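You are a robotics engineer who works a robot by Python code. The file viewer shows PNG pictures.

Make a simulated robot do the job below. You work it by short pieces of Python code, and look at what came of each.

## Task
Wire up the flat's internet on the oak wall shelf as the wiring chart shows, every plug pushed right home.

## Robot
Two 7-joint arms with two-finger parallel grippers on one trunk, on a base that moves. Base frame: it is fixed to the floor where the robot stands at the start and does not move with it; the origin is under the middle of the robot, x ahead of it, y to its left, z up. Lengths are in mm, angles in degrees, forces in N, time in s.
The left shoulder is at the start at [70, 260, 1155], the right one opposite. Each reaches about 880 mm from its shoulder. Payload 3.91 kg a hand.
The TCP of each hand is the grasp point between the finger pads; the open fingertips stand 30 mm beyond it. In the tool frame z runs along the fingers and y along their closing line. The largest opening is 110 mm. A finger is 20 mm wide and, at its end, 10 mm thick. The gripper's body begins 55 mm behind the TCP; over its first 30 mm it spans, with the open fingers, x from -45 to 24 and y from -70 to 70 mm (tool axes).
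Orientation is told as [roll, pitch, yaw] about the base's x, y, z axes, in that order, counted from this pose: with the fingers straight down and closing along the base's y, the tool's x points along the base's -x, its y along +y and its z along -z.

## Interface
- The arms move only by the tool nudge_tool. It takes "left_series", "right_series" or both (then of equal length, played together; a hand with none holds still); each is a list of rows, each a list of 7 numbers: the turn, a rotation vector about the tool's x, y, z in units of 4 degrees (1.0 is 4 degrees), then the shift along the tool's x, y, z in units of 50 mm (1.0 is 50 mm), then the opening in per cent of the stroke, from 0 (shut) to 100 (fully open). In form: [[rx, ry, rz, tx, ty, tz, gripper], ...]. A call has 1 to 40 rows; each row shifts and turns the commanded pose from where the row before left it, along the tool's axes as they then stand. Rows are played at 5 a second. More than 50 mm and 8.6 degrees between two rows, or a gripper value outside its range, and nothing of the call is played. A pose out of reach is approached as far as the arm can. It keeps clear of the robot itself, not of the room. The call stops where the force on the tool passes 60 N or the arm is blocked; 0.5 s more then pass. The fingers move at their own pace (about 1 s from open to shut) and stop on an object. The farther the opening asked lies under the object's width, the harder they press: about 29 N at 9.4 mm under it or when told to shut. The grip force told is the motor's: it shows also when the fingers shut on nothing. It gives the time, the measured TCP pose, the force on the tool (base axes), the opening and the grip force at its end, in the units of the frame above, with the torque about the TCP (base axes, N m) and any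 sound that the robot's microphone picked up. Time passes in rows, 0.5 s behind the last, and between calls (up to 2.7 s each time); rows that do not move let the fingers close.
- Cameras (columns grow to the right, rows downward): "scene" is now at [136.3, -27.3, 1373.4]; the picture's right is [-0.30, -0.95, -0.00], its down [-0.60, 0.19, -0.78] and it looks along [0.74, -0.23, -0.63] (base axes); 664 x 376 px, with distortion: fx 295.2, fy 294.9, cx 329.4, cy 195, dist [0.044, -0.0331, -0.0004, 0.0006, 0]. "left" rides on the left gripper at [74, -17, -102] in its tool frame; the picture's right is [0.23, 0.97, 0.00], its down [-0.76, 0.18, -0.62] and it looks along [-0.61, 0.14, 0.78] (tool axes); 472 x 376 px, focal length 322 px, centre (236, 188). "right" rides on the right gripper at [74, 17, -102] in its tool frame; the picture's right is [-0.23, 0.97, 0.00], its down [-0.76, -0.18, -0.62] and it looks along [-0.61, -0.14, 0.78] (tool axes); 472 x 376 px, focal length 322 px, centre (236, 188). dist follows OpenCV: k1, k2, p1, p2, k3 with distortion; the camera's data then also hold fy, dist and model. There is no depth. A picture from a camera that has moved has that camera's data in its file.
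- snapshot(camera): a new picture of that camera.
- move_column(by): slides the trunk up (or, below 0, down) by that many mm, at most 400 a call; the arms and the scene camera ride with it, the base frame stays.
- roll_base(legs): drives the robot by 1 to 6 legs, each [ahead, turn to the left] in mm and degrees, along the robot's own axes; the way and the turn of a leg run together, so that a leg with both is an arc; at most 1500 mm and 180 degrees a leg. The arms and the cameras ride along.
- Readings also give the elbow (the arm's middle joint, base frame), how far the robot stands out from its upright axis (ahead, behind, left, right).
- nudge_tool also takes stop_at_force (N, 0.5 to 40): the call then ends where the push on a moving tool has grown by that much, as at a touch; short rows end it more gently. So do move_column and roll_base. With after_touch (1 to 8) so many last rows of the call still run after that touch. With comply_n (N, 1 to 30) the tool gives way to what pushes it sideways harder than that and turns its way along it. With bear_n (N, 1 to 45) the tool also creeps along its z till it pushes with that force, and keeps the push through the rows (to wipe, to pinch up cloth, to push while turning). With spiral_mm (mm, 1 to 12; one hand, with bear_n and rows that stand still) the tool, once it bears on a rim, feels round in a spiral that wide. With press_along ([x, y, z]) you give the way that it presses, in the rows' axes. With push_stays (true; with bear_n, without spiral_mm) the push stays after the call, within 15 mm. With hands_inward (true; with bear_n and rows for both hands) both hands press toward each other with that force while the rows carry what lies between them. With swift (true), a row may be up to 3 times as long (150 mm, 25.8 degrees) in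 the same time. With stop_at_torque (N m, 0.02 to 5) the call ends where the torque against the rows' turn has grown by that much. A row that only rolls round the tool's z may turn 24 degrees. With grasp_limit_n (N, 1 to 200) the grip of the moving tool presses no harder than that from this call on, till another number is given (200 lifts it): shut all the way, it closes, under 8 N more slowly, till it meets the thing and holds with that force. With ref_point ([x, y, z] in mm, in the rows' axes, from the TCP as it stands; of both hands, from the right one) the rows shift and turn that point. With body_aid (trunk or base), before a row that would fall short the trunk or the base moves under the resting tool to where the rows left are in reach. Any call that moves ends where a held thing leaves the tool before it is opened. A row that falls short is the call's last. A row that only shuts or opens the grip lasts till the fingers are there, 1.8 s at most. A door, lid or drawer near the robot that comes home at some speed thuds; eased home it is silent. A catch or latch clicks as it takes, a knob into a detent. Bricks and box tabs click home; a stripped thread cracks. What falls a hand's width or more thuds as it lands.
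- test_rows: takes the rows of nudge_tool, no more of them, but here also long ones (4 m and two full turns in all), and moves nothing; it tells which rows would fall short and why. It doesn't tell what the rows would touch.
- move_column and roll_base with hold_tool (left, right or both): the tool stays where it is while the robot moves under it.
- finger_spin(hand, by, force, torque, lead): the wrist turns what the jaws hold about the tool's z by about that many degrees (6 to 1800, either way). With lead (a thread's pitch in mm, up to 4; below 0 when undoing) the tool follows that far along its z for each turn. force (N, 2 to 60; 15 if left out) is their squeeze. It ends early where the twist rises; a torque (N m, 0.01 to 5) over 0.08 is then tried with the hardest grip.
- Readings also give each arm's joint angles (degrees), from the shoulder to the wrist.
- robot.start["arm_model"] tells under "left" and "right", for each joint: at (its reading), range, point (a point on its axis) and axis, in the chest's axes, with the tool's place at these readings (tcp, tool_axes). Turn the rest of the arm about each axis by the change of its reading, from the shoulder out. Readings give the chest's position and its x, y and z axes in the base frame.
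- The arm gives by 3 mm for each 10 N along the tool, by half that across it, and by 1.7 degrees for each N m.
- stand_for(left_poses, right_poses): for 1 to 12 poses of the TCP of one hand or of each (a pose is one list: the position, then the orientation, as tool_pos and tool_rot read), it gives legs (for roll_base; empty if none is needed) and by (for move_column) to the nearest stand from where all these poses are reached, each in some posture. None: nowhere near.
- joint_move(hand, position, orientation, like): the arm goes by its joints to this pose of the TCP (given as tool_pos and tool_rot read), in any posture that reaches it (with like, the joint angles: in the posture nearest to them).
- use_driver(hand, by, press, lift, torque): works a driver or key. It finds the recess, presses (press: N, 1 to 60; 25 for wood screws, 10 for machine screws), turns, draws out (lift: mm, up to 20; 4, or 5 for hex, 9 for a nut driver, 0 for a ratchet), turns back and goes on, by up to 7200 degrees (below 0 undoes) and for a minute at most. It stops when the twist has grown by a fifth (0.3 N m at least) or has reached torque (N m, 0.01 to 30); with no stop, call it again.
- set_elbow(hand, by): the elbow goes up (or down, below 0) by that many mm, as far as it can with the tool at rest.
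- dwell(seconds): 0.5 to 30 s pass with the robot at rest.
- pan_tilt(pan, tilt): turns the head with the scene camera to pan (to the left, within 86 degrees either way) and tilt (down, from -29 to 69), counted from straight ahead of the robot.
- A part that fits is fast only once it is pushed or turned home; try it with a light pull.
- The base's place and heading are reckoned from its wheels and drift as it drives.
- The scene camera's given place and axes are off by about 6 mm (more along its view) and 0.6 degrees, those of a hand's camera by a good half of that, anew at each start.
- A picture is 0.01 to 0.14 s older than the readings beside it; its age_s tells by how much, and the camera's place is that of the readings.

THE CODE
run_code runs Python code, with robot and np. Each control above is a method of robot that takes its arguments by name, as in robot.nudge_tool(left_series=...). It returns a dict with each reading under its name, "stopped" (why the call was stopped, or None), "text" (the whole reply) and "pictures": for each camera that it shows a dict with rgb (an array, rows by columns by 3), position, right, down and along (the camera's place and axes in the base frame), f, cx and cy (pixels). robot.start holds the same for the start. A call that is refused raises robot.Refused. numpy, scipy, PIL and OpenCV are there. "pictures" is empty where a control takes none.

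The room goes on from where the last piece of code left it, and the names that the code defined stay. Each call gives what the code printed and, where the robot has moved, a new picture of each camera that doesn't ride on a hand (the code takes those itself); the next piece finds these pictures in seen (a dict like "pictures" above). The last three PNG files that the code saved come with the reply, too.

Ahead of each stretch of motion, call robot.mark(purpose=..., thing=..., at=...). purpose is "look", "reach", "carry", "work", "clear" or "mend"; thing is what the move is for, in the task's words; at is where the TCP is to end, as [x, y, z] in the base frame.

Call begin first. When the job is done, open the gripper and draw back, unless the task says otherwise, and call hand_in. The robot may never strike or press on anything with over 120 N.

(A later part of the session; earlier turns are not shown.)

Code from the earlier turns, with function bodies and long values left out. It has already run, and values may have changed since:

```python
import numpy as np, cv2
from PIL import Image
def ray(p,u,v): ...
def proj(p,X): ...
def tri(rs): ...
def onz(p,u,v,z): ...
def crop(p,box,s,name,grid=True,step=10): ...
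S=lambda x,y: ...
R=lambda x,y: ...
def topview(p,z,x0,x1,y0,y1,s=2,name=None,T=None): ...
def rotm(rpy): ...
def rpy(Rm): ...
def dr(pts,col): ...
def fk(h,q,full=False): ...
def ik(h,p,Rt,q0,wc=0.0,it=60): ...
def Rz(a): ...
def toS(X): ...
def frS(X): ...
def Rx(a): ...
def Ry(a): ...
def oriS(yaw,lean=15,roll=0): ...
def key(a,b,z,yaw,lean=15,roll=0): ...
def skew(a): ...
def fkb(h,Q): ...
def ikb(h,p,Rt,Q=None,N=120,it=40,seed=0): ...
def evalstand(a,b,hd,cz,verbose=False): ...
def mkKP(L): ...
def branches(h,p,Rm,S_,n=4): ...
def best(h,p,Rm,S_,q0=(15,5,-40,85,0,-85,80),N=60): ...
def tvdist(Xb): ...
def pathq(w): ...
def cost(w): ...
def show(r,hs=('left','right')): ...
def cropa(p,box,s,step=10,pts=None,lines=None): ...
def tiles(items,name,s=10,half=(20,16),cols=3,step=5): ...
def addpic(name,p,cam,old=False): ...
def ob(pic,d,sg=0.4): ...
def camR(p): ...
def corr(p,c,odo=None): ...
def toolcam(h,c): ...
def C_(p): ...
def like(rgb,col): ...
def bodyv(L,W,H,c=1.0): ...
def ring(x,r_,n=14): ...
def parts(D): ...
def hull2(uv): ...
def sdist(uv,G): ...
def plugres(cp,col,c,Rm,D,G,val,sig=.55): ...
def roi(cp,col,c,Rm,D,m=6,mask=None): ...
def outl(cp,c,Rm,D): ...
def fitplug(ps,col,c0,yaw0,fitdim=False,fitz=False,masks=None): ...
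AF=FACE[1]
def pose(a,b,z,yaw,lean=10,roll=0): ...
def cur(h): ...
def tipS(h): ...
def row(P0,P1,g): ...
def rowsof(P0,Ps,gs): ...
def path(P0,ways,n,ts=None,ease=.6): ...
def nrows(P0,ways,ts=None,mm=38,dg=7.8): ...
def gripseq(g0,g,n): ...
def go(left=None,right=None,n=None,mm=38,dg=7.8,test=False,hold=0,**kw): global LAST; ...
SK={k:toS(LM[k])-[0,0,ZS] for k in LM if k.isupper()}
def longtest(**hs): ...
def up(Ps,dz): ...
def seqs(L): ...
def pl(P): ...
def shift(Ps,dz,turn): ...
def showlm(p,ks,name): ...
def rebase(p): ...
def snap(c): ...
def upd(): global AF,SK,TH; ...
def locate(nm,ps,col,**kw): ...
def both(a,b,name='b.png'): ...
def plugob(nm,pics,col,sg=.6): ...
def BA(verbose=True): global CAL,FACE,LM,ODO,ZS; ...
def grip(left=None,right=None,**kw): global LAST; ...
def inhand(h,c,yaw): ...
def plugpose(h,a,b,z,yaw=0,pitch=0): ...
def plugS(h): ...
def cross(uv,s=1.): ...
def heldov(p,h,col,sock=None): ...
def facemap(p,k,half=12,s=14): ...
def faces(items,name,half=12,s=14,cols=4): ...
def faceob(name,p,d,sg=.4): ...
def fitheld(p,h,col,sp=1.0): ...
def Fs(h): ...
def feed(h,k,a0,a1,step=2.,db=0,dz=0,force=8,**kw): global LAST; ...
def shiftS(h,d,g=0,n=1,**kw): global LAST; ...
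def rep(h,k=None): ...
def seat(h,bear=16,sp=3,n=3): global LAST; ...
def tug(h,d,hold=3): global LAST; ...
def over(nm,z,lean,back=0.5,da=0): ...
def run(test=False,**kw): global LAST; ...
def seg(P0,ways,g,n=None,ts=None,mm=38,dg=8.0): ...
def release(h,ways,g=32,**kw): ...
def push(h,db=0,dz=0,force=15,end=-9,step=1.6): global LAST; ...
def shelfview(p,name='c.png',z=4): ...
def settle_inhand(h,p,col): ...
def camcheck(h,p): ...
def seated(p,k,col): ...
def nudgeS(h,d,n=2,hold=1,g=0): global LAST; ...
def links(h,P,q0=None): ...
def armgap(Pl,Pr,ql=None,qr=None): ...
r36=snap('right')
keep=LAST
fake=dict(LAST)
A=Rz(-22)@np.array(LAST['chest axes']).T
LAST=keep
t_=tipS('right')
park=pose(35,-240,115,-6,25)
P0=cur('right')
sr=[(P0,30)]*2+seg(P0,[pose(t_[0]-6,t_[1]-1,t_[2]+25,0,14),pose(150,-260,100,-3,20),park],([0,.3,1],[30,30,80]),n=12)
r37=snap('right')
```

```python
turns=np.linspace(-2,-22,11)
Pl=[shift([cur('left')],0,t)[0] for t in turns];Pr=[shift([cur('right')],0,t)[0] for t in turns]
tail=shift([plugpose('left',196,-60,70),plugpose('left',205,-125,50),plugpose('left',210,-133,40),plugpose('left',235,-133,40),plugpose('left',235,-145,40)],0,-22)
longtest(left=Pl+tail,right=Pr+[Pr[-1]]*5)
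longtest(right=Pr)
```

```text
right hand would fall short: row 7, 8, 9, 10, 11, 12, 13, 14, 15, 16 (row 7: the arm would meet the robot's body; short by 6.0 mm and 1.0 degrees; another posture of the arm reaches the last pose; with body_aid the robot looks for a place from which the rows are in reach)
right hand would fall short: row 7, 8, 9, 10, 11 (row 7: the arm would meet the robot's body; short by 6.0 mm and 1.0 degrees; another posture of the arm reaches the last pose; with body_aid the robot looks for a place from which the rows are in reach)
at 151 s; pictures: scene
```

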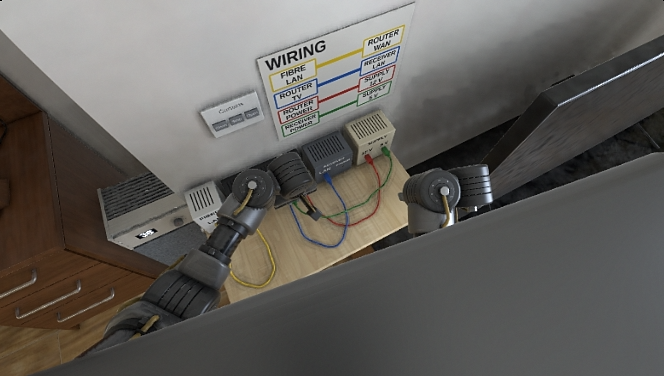

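```python
for yw,ln in ((-30,20),(-40,18),(-35,12)):
    pk=pose(45,-243,112,yw,ln)
    pre=[P for P,g in seg(cur('right'),[pk],80)]
    Pr=[shift([pk],0,t)[0] for t in turns]
    print(yw,ln,len(pre),end=' ');longtest(left=[cur('left')]*len(pre)+Pl+tail,right=pre+Pr+[Pr[-1]]*5)
    LAST=fake;lk=links('right',pk,[0,20,-10,110,0,-90,0]);print([round(min(tvdist(a+(b-a)*t)-r_ for t in np.linspace(0,1,9))) for a,b,r_ in lk],toS(lk[0][0]).round(),armgap(plugpose('left',210,-133,40),pk,[40,-10,-50,42,-30,-70,105],[0,20,-10,110,0,-90,0]));LAST=None;LAST=keep if False else None
    LAST=dict(fake);LAST['chest axes']=keep['chest axes'];LAST.update({'right_tool_pos':r37['tp'].tolist(),'right_tool_rot':rpy(r37['tr']).tolist()})
```

```text
-30 20 4 every row is in reach
[143, 105, 97, 76, 175, 107] [-319. -158. 1049.] (36, (4, 3))
-40 18 6 every row is in reach
[141, 111, 101, 81, 186, 107] [-309. -187. 1055.] (31, (4, 3))
-35 12 6 every row is in reach
[128, 93, 90, 71, 172, 107] [-288. -158. 1052.] (34, (4, 3))
at 151 s; pictures: scene
```

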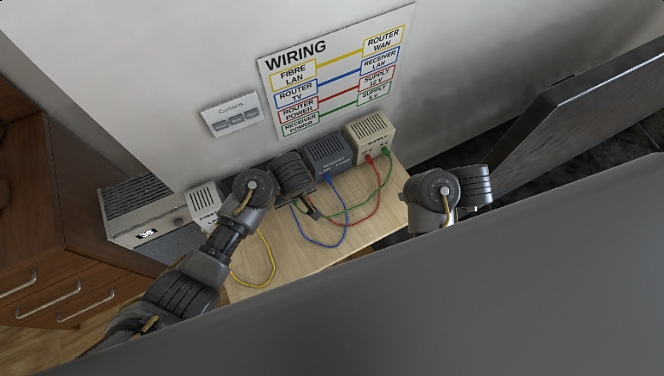

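```python
pk=pose(40,-248,112,-32,20)
robot.mark(purpose="clear",thing="right hand, clear for the base's turn",at=pk[0].round().tolist())
run(right=seg(cur('right'),[pk],80,n=5));print(toS(LAST['right_elbow']))
robot.mark(purpose="carry",thing="green plug to RECEIVER POWER",at=plugpose('left',210,-133,40)[0].round().tolist())
LAST=robot.roll_base(legs=[[0,-21]],hold_tool='both');show(LAST);print(LAST['robot x, y, heading'],toS(LAST['chest position']),plugS('left'),tipS('right'),toS(LAST['right_elbow']))
l38=snap('left');both(l38,snap('right'));faces([(l38,'PC'),(l38,'PW'),(l38,'WAN')],'a.png',cols=3,s=15)
```

```text
t 153.1 stopped None
  right [610.0, -461.0, 939.9] [0.0, -20.3, -38.1] F [-0.9, 0.4, -0.2] w 79.9 0.0 q [-12, 24, -25, 123, 66, -90, -10]
  > right joints allow a turn about the tool's z of: [180.0, -180.0]
  > stops so far: 1
  tip right [  39.1 -246.6  110.7] err [-1.   1.4 -1.4]
[-290.6 -253.4 1077.5]
t 157.0 stopped None
  left [798.1, -190.2, 896.8] [0.0, -12.8, -6.5] F [0.1, -0.5, -0.2] w 13.9 29.0 q [9, 4, -27, 96, -30, -95, 85]
  right [610.6, -461.8, 941.5] [-0.1, -20.0, -38.3] F [-0.4, -0.1, 0.4] w 79.9 0.0 q [6, 14, -38, 109, 52, -91, -9]
  > stops so far: 1
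[365.6, -35.5, -35.4] [-262.5  154.6 1425.6] [195.3  49.1  69.8] [  39.6 -247.3  112.2] [-307.2 -200.8 1058.4]
at 157 s; pictures: scene, b.png, a.png
```

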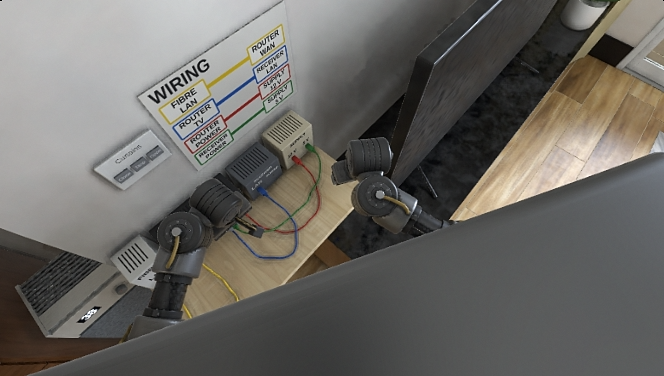

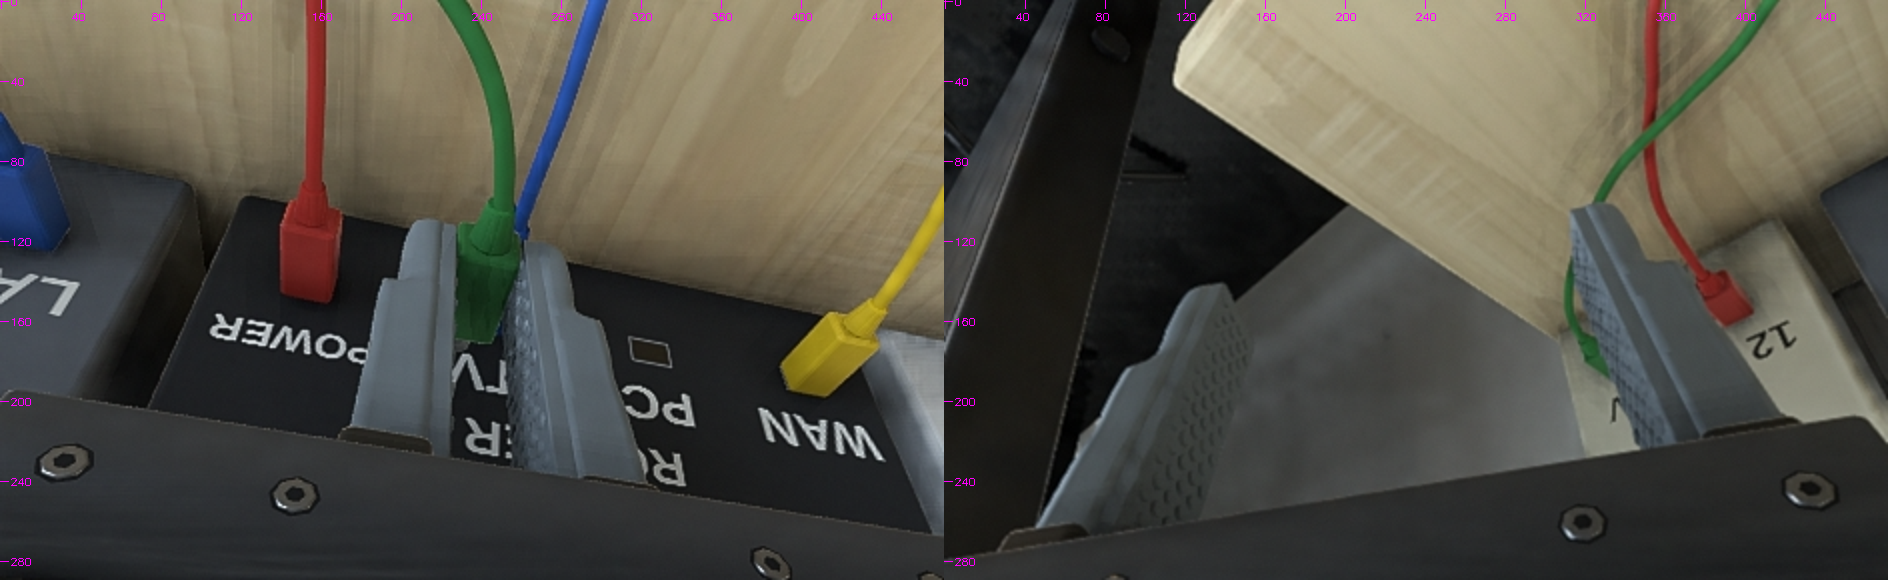

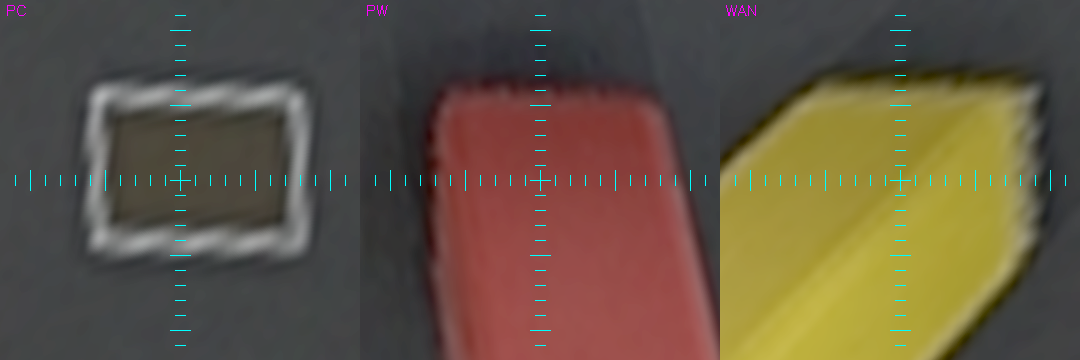

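```python
wl=[plugpose('left',196,-75,72),plugpose('left',202,-126,58),plugpose('left',209,SK['RP'][1]-.8,SK['RP'][2]+1.2)]
sl=seg(cur('left'),wl,0,n=13,ts=[0,.55,.84,1])
print([armgap(P,cur('right'))[0] for P,g in sl[::2]])
run(left=sl,test=True)
run(left=sl+[sl[-1]]*2);rep('left')
l39,s39=snap('left'),snap('scene');camcheck('left',l39)
Image.fromarray(cropa(l39,(0,0,472,290),3,40)).save('b.png')
faces([(l39,'RP'),(l39,'RL'),(l39,'V12')],'a.png',cols=3,s=20)
shelfview(s39)
```

```text
[170, 138, 99, 63, 35, 31, 39]
13 every row is in reach
t 160.2 stopped None
  left [791.3, -373.0, 866.6] [0.1, -12.8, -6.5] F [0.5, 0.6, 0.7] w 13.9 29.0 q [35, -12, -45, 47, -17, -76, 90]
  > left joints allow a turn about the tool's z of: [260.0, -10.0]
  > stops so far: 1
  tip left [ 207.2 -133.3   36.3] err [ 0.   0.7 -0.6]
  plug [ 209.1 -133.3   39.6] RP gap body-face 15.7 off [-0.1  0.6] F [0.4 0.7 0.7] T [0.0, 0.0, 0.01]
left given-rebased [ 1.4  0.8 -0.7] [ 0.1 -0.   0.1]
at 160 s; pictures: scene, b.png, a.png, c.png
```

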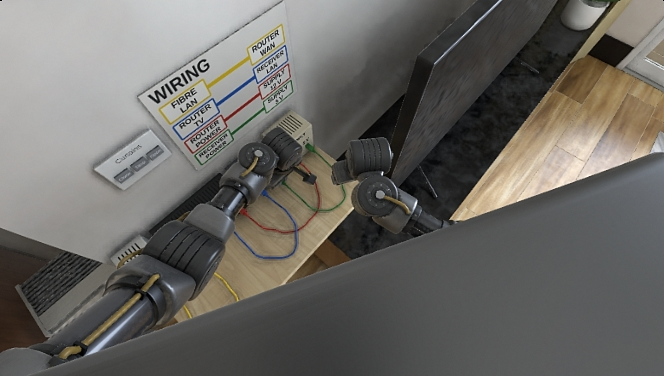

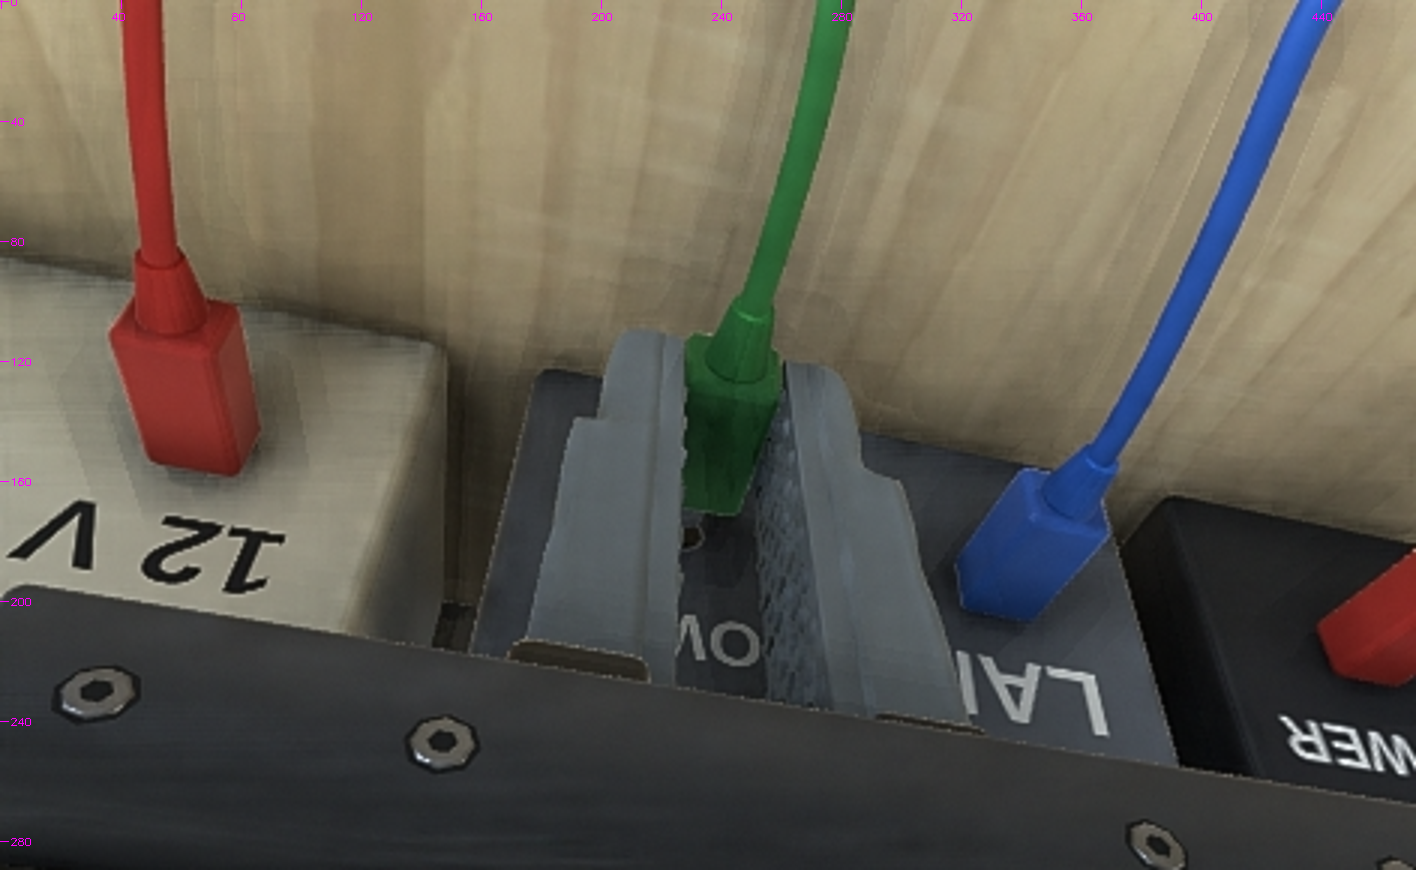

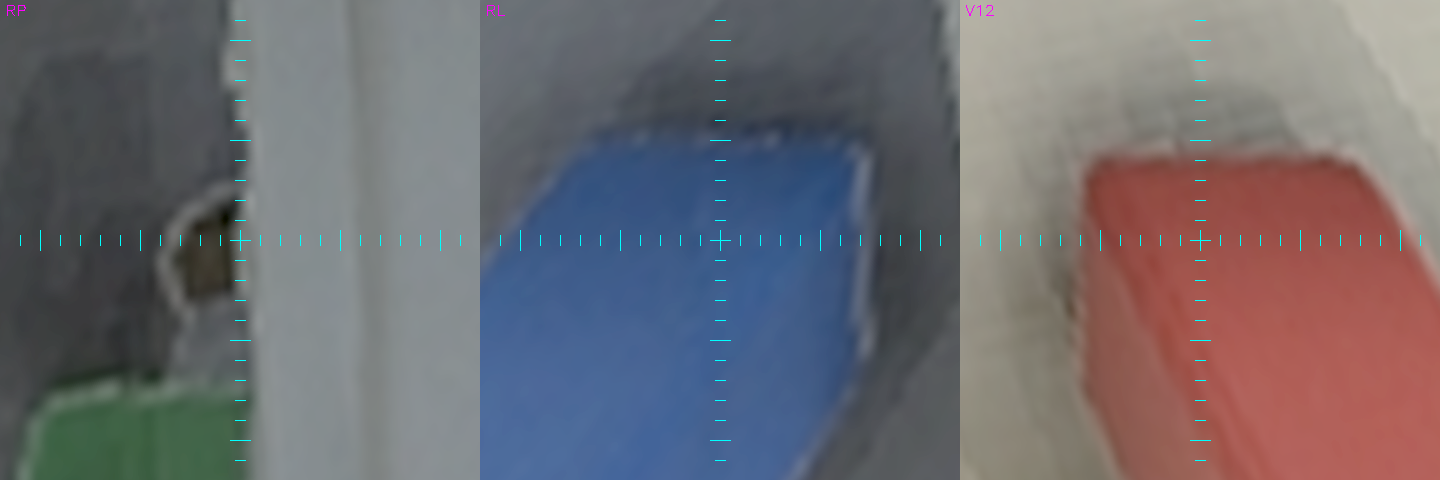

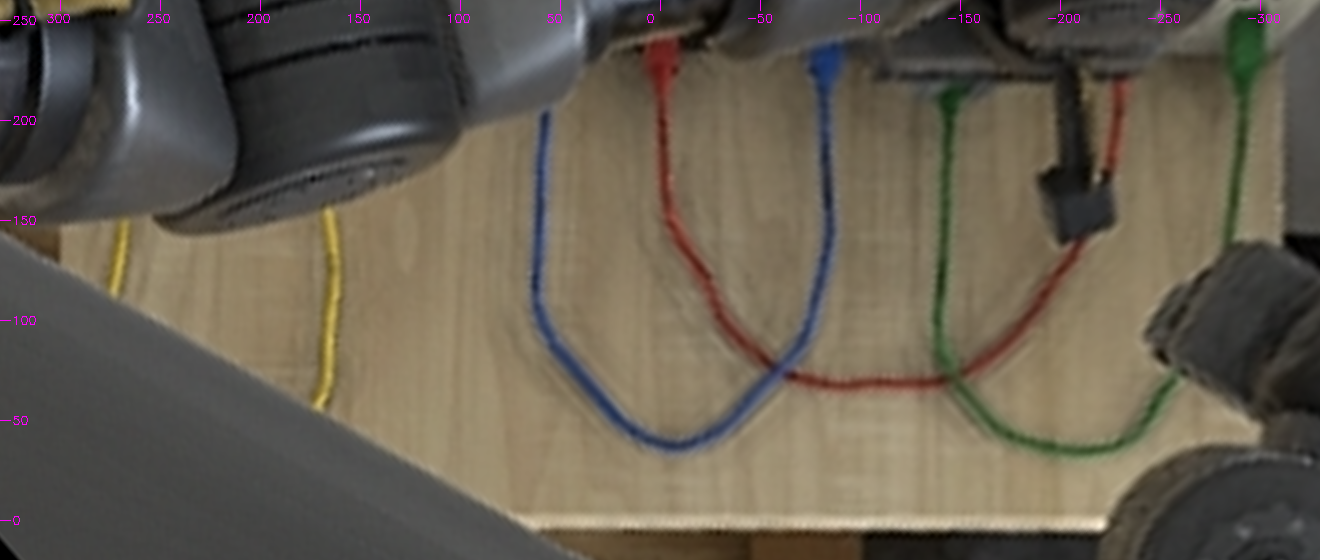

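```python
robot.mark(purpose="work",thing="green plug into RECEIVER POWER",at=plugpose('left',AF-13.15,*SK['RP'][1:])[0].round().tolist())
push('left',.15,-.3,force=15,end=-10)
l40=snap('left');faces([(l40,'RP'),(l40,'RL'),(l40,'V12')],'a.png',cols=3,s=20)
```

```text
t 163.9 stopped stopped in row 16 (left hand): the force on the tool changed by as much as was asked; the commanded pose now lies on the row's line, as far along as the tool got
  left [805.1, -374.2, 866.9] [0.0, -12.4, -6.5] F [-3.2, 0.4, -1.1] w 13.9 29.2 q [36, -12, -44, 44, -17, -74, 88]
  > left joints allow a turn about the tool's z of: [210.0, -10.0]
  > heard: snap
  > stops so far: 1
  > stopped in row 16 (left hand): the force on the tool changed by as much as was asked; the commanded pose now lies on the row's line, as far along as the tool got
  plug [ 222.7 -133.    39.8] RP gap body-face 2.0 off [0.3 0.8] F [-3.2  0.  -1.1] T [0.01, 0.08, -0.01]
at 164 s; pictures: scene, a.png
```

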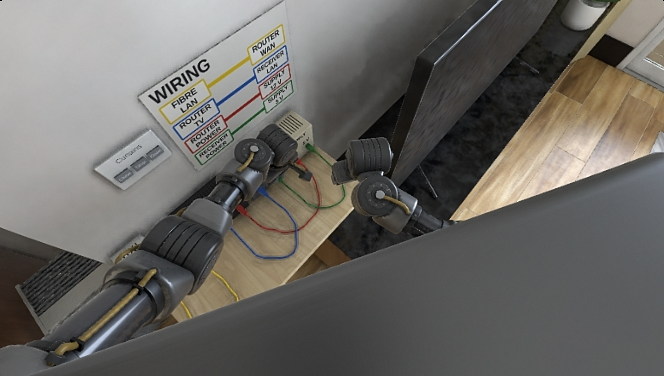

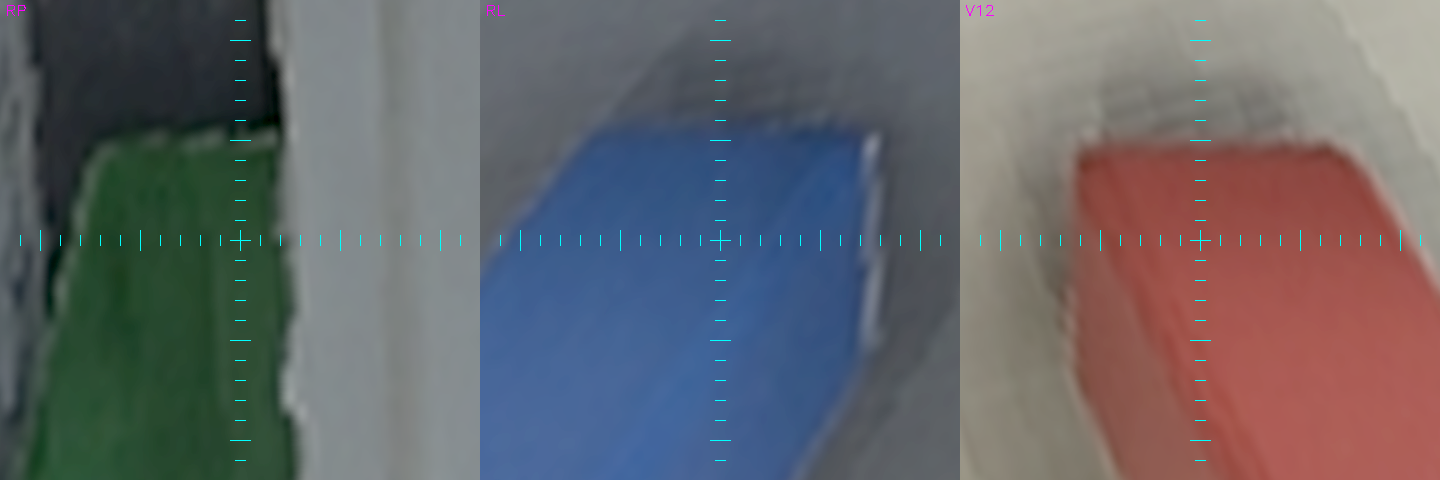

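```python
t_=tipS('left');P0=cur('left')
fin=pose(60,95,125,-12,24)
sl=[(P0,30)]*2+seg(P0,[pose(t_[0]-6,t_[1]+2,t_[2]+26,0,13),pose(170,-50,95,-4,18),fin],([0,.3,1],[30,30,110]),n=15)
run(left=sl,test=True)
```

```text
17 every row is in reach
at 164 s; pictures: scene
```

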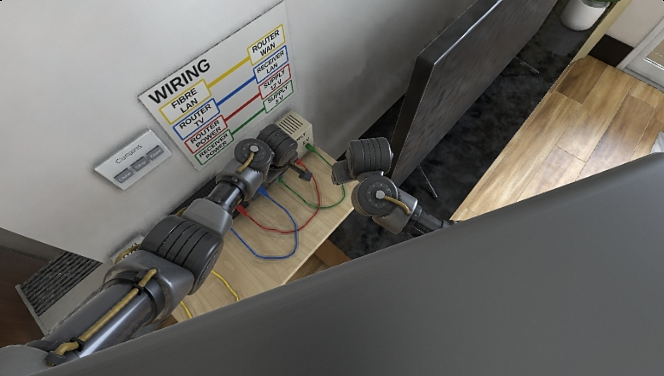

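```python
robot.mark(purpose="clear",thing="green plug in RECEIVER POWER",at=fin[0].round().tolist())
run(left=sl+[sl[-1]])
l41,r41,s41=snap('left'),snap('right'),snap('scene')
Image.fromarray(np.rot90(np.hstack([cv2.resize(r41['rgb'][:290],None,fx=2,fy=2,interpolation=cv2.INTER_CUBIC),cv2.resize(l41['rgb'][:290],None,fx=2,fy=2,interpolation=cv2.INTER_CUBIC)]),2).copy()).save('a.png')
crop(s41,(100,90,380,320),5,'b.png',False)
its=[seated(l41,k,c) for k,c in (('FIB','yellow'),('WAN','yellow'),('TV','blue'),('PW','red'),('RL','blue'),('RP','green'))]+[seated(r41,'V12','red'),seated(r41,'V5','green')]
tiles(its,'c.png',s=7,half=(26,26),cols=4,step=20)
```

```text
t 168.2 stopped None
  left [666.5, -127.2, 952.4] [0.1, -23.8, -18.3] F [-0.2, 0.5, 0.5] w 109.6 0.1 q [6, 19, -59, 123, -29, -107, 105]
  > left joints allow a turn about the tool's z of: [80.0, -70.0]
  > stops so far: 1
  tip left [ 60.8  94.5 123.9] err [ 0.9 -0.6 -1.1]
at 168 s; pictures: scene, a.png, b.png, c.png
```

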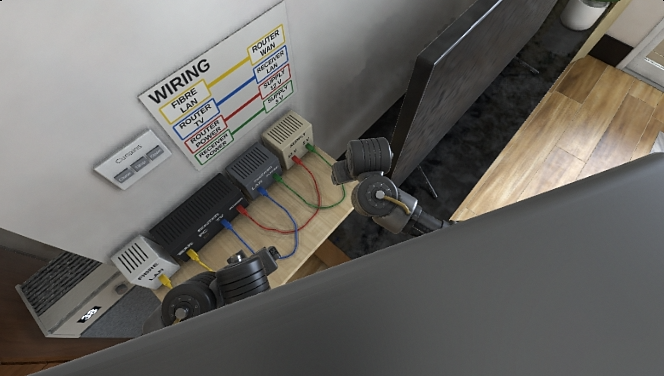

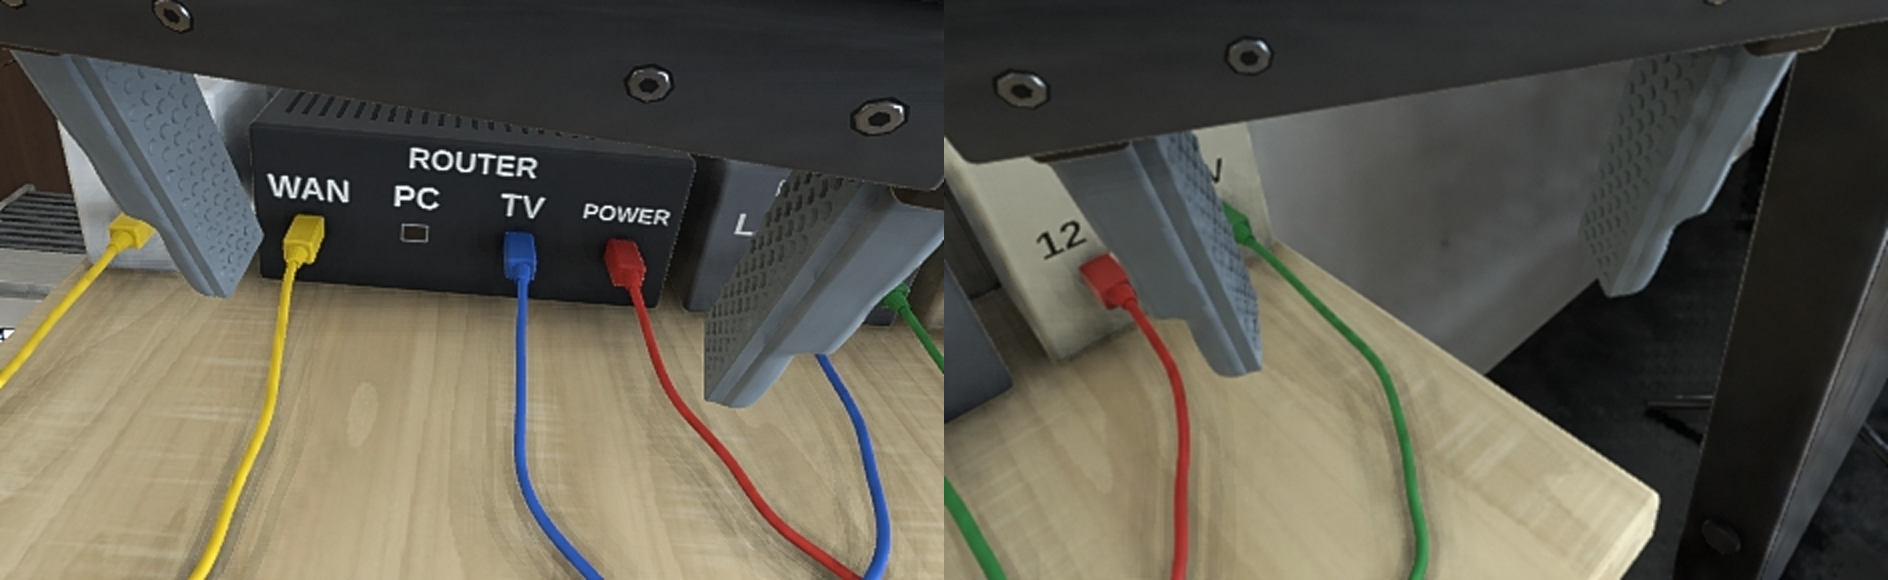

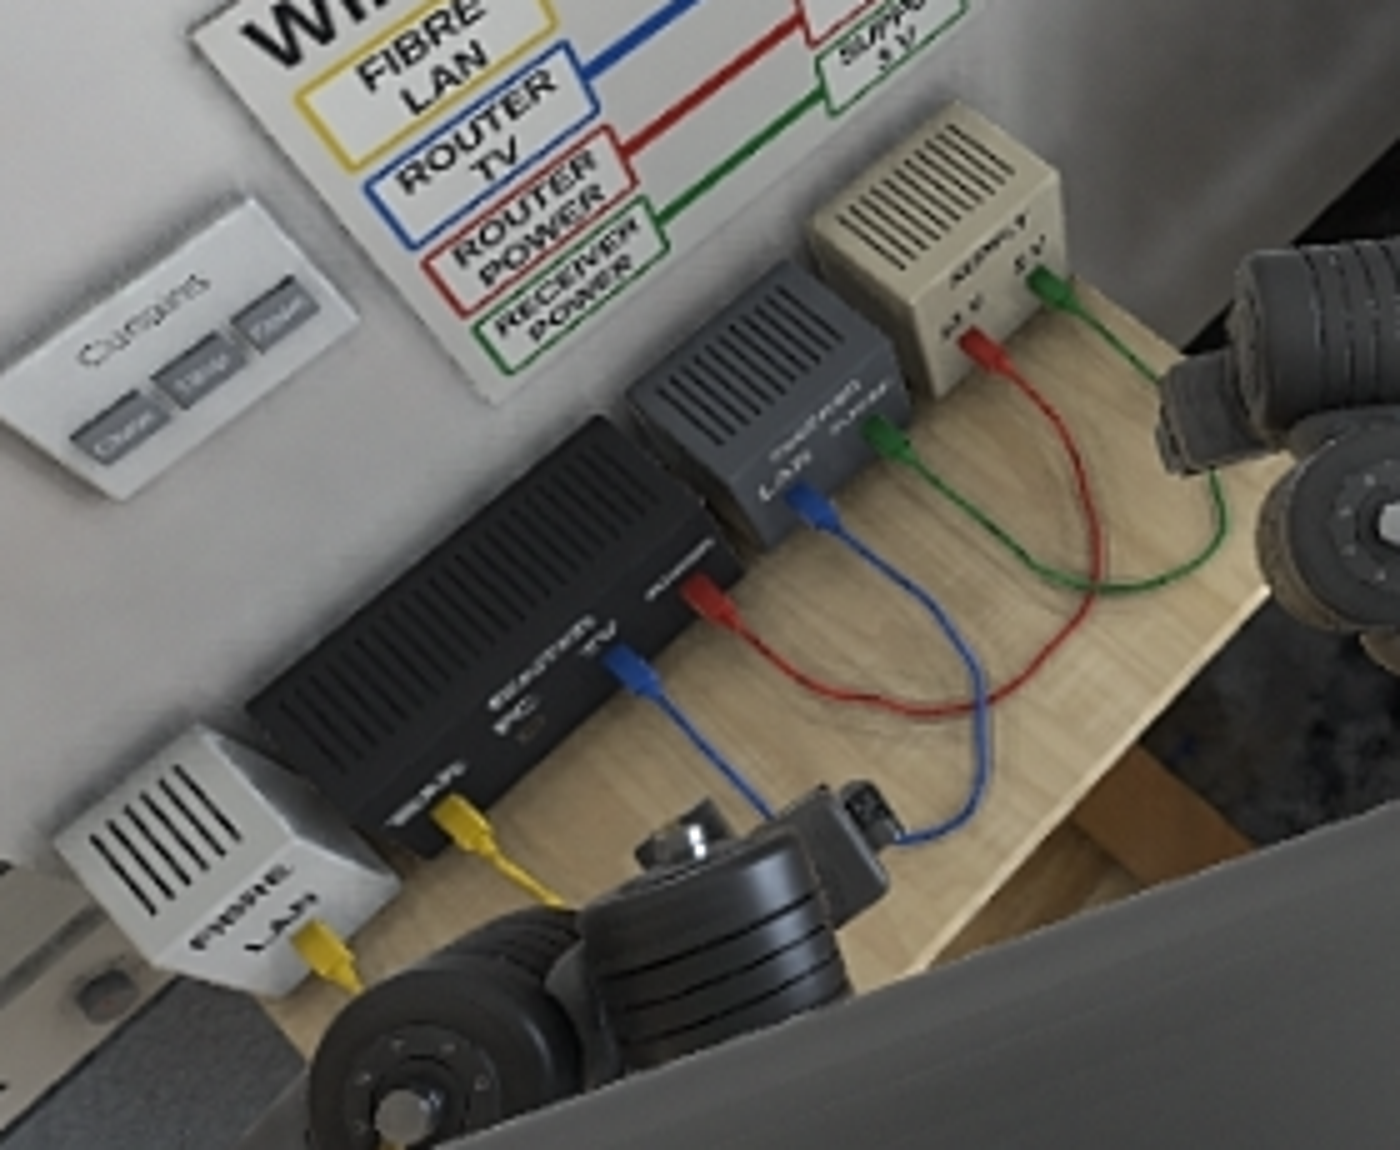

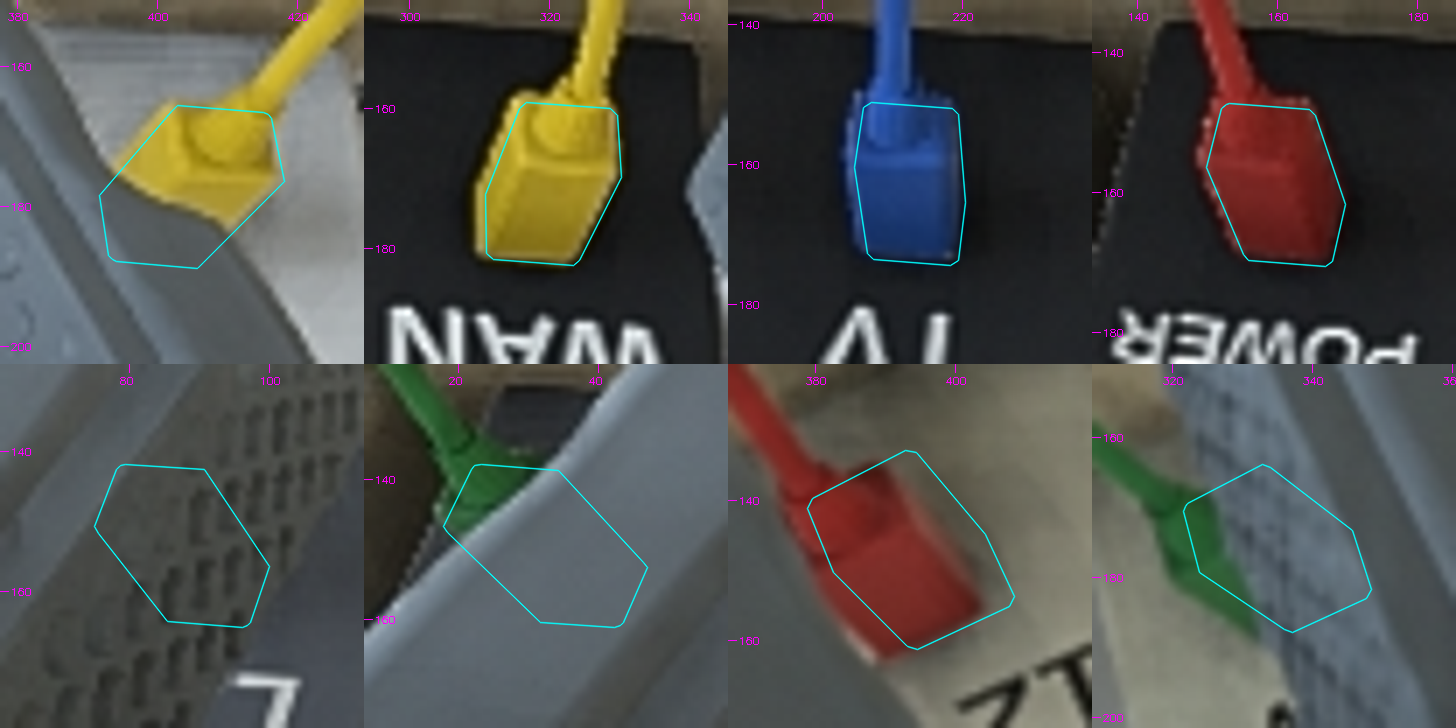

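Request:
hand_in()

```text
Handed in.
```

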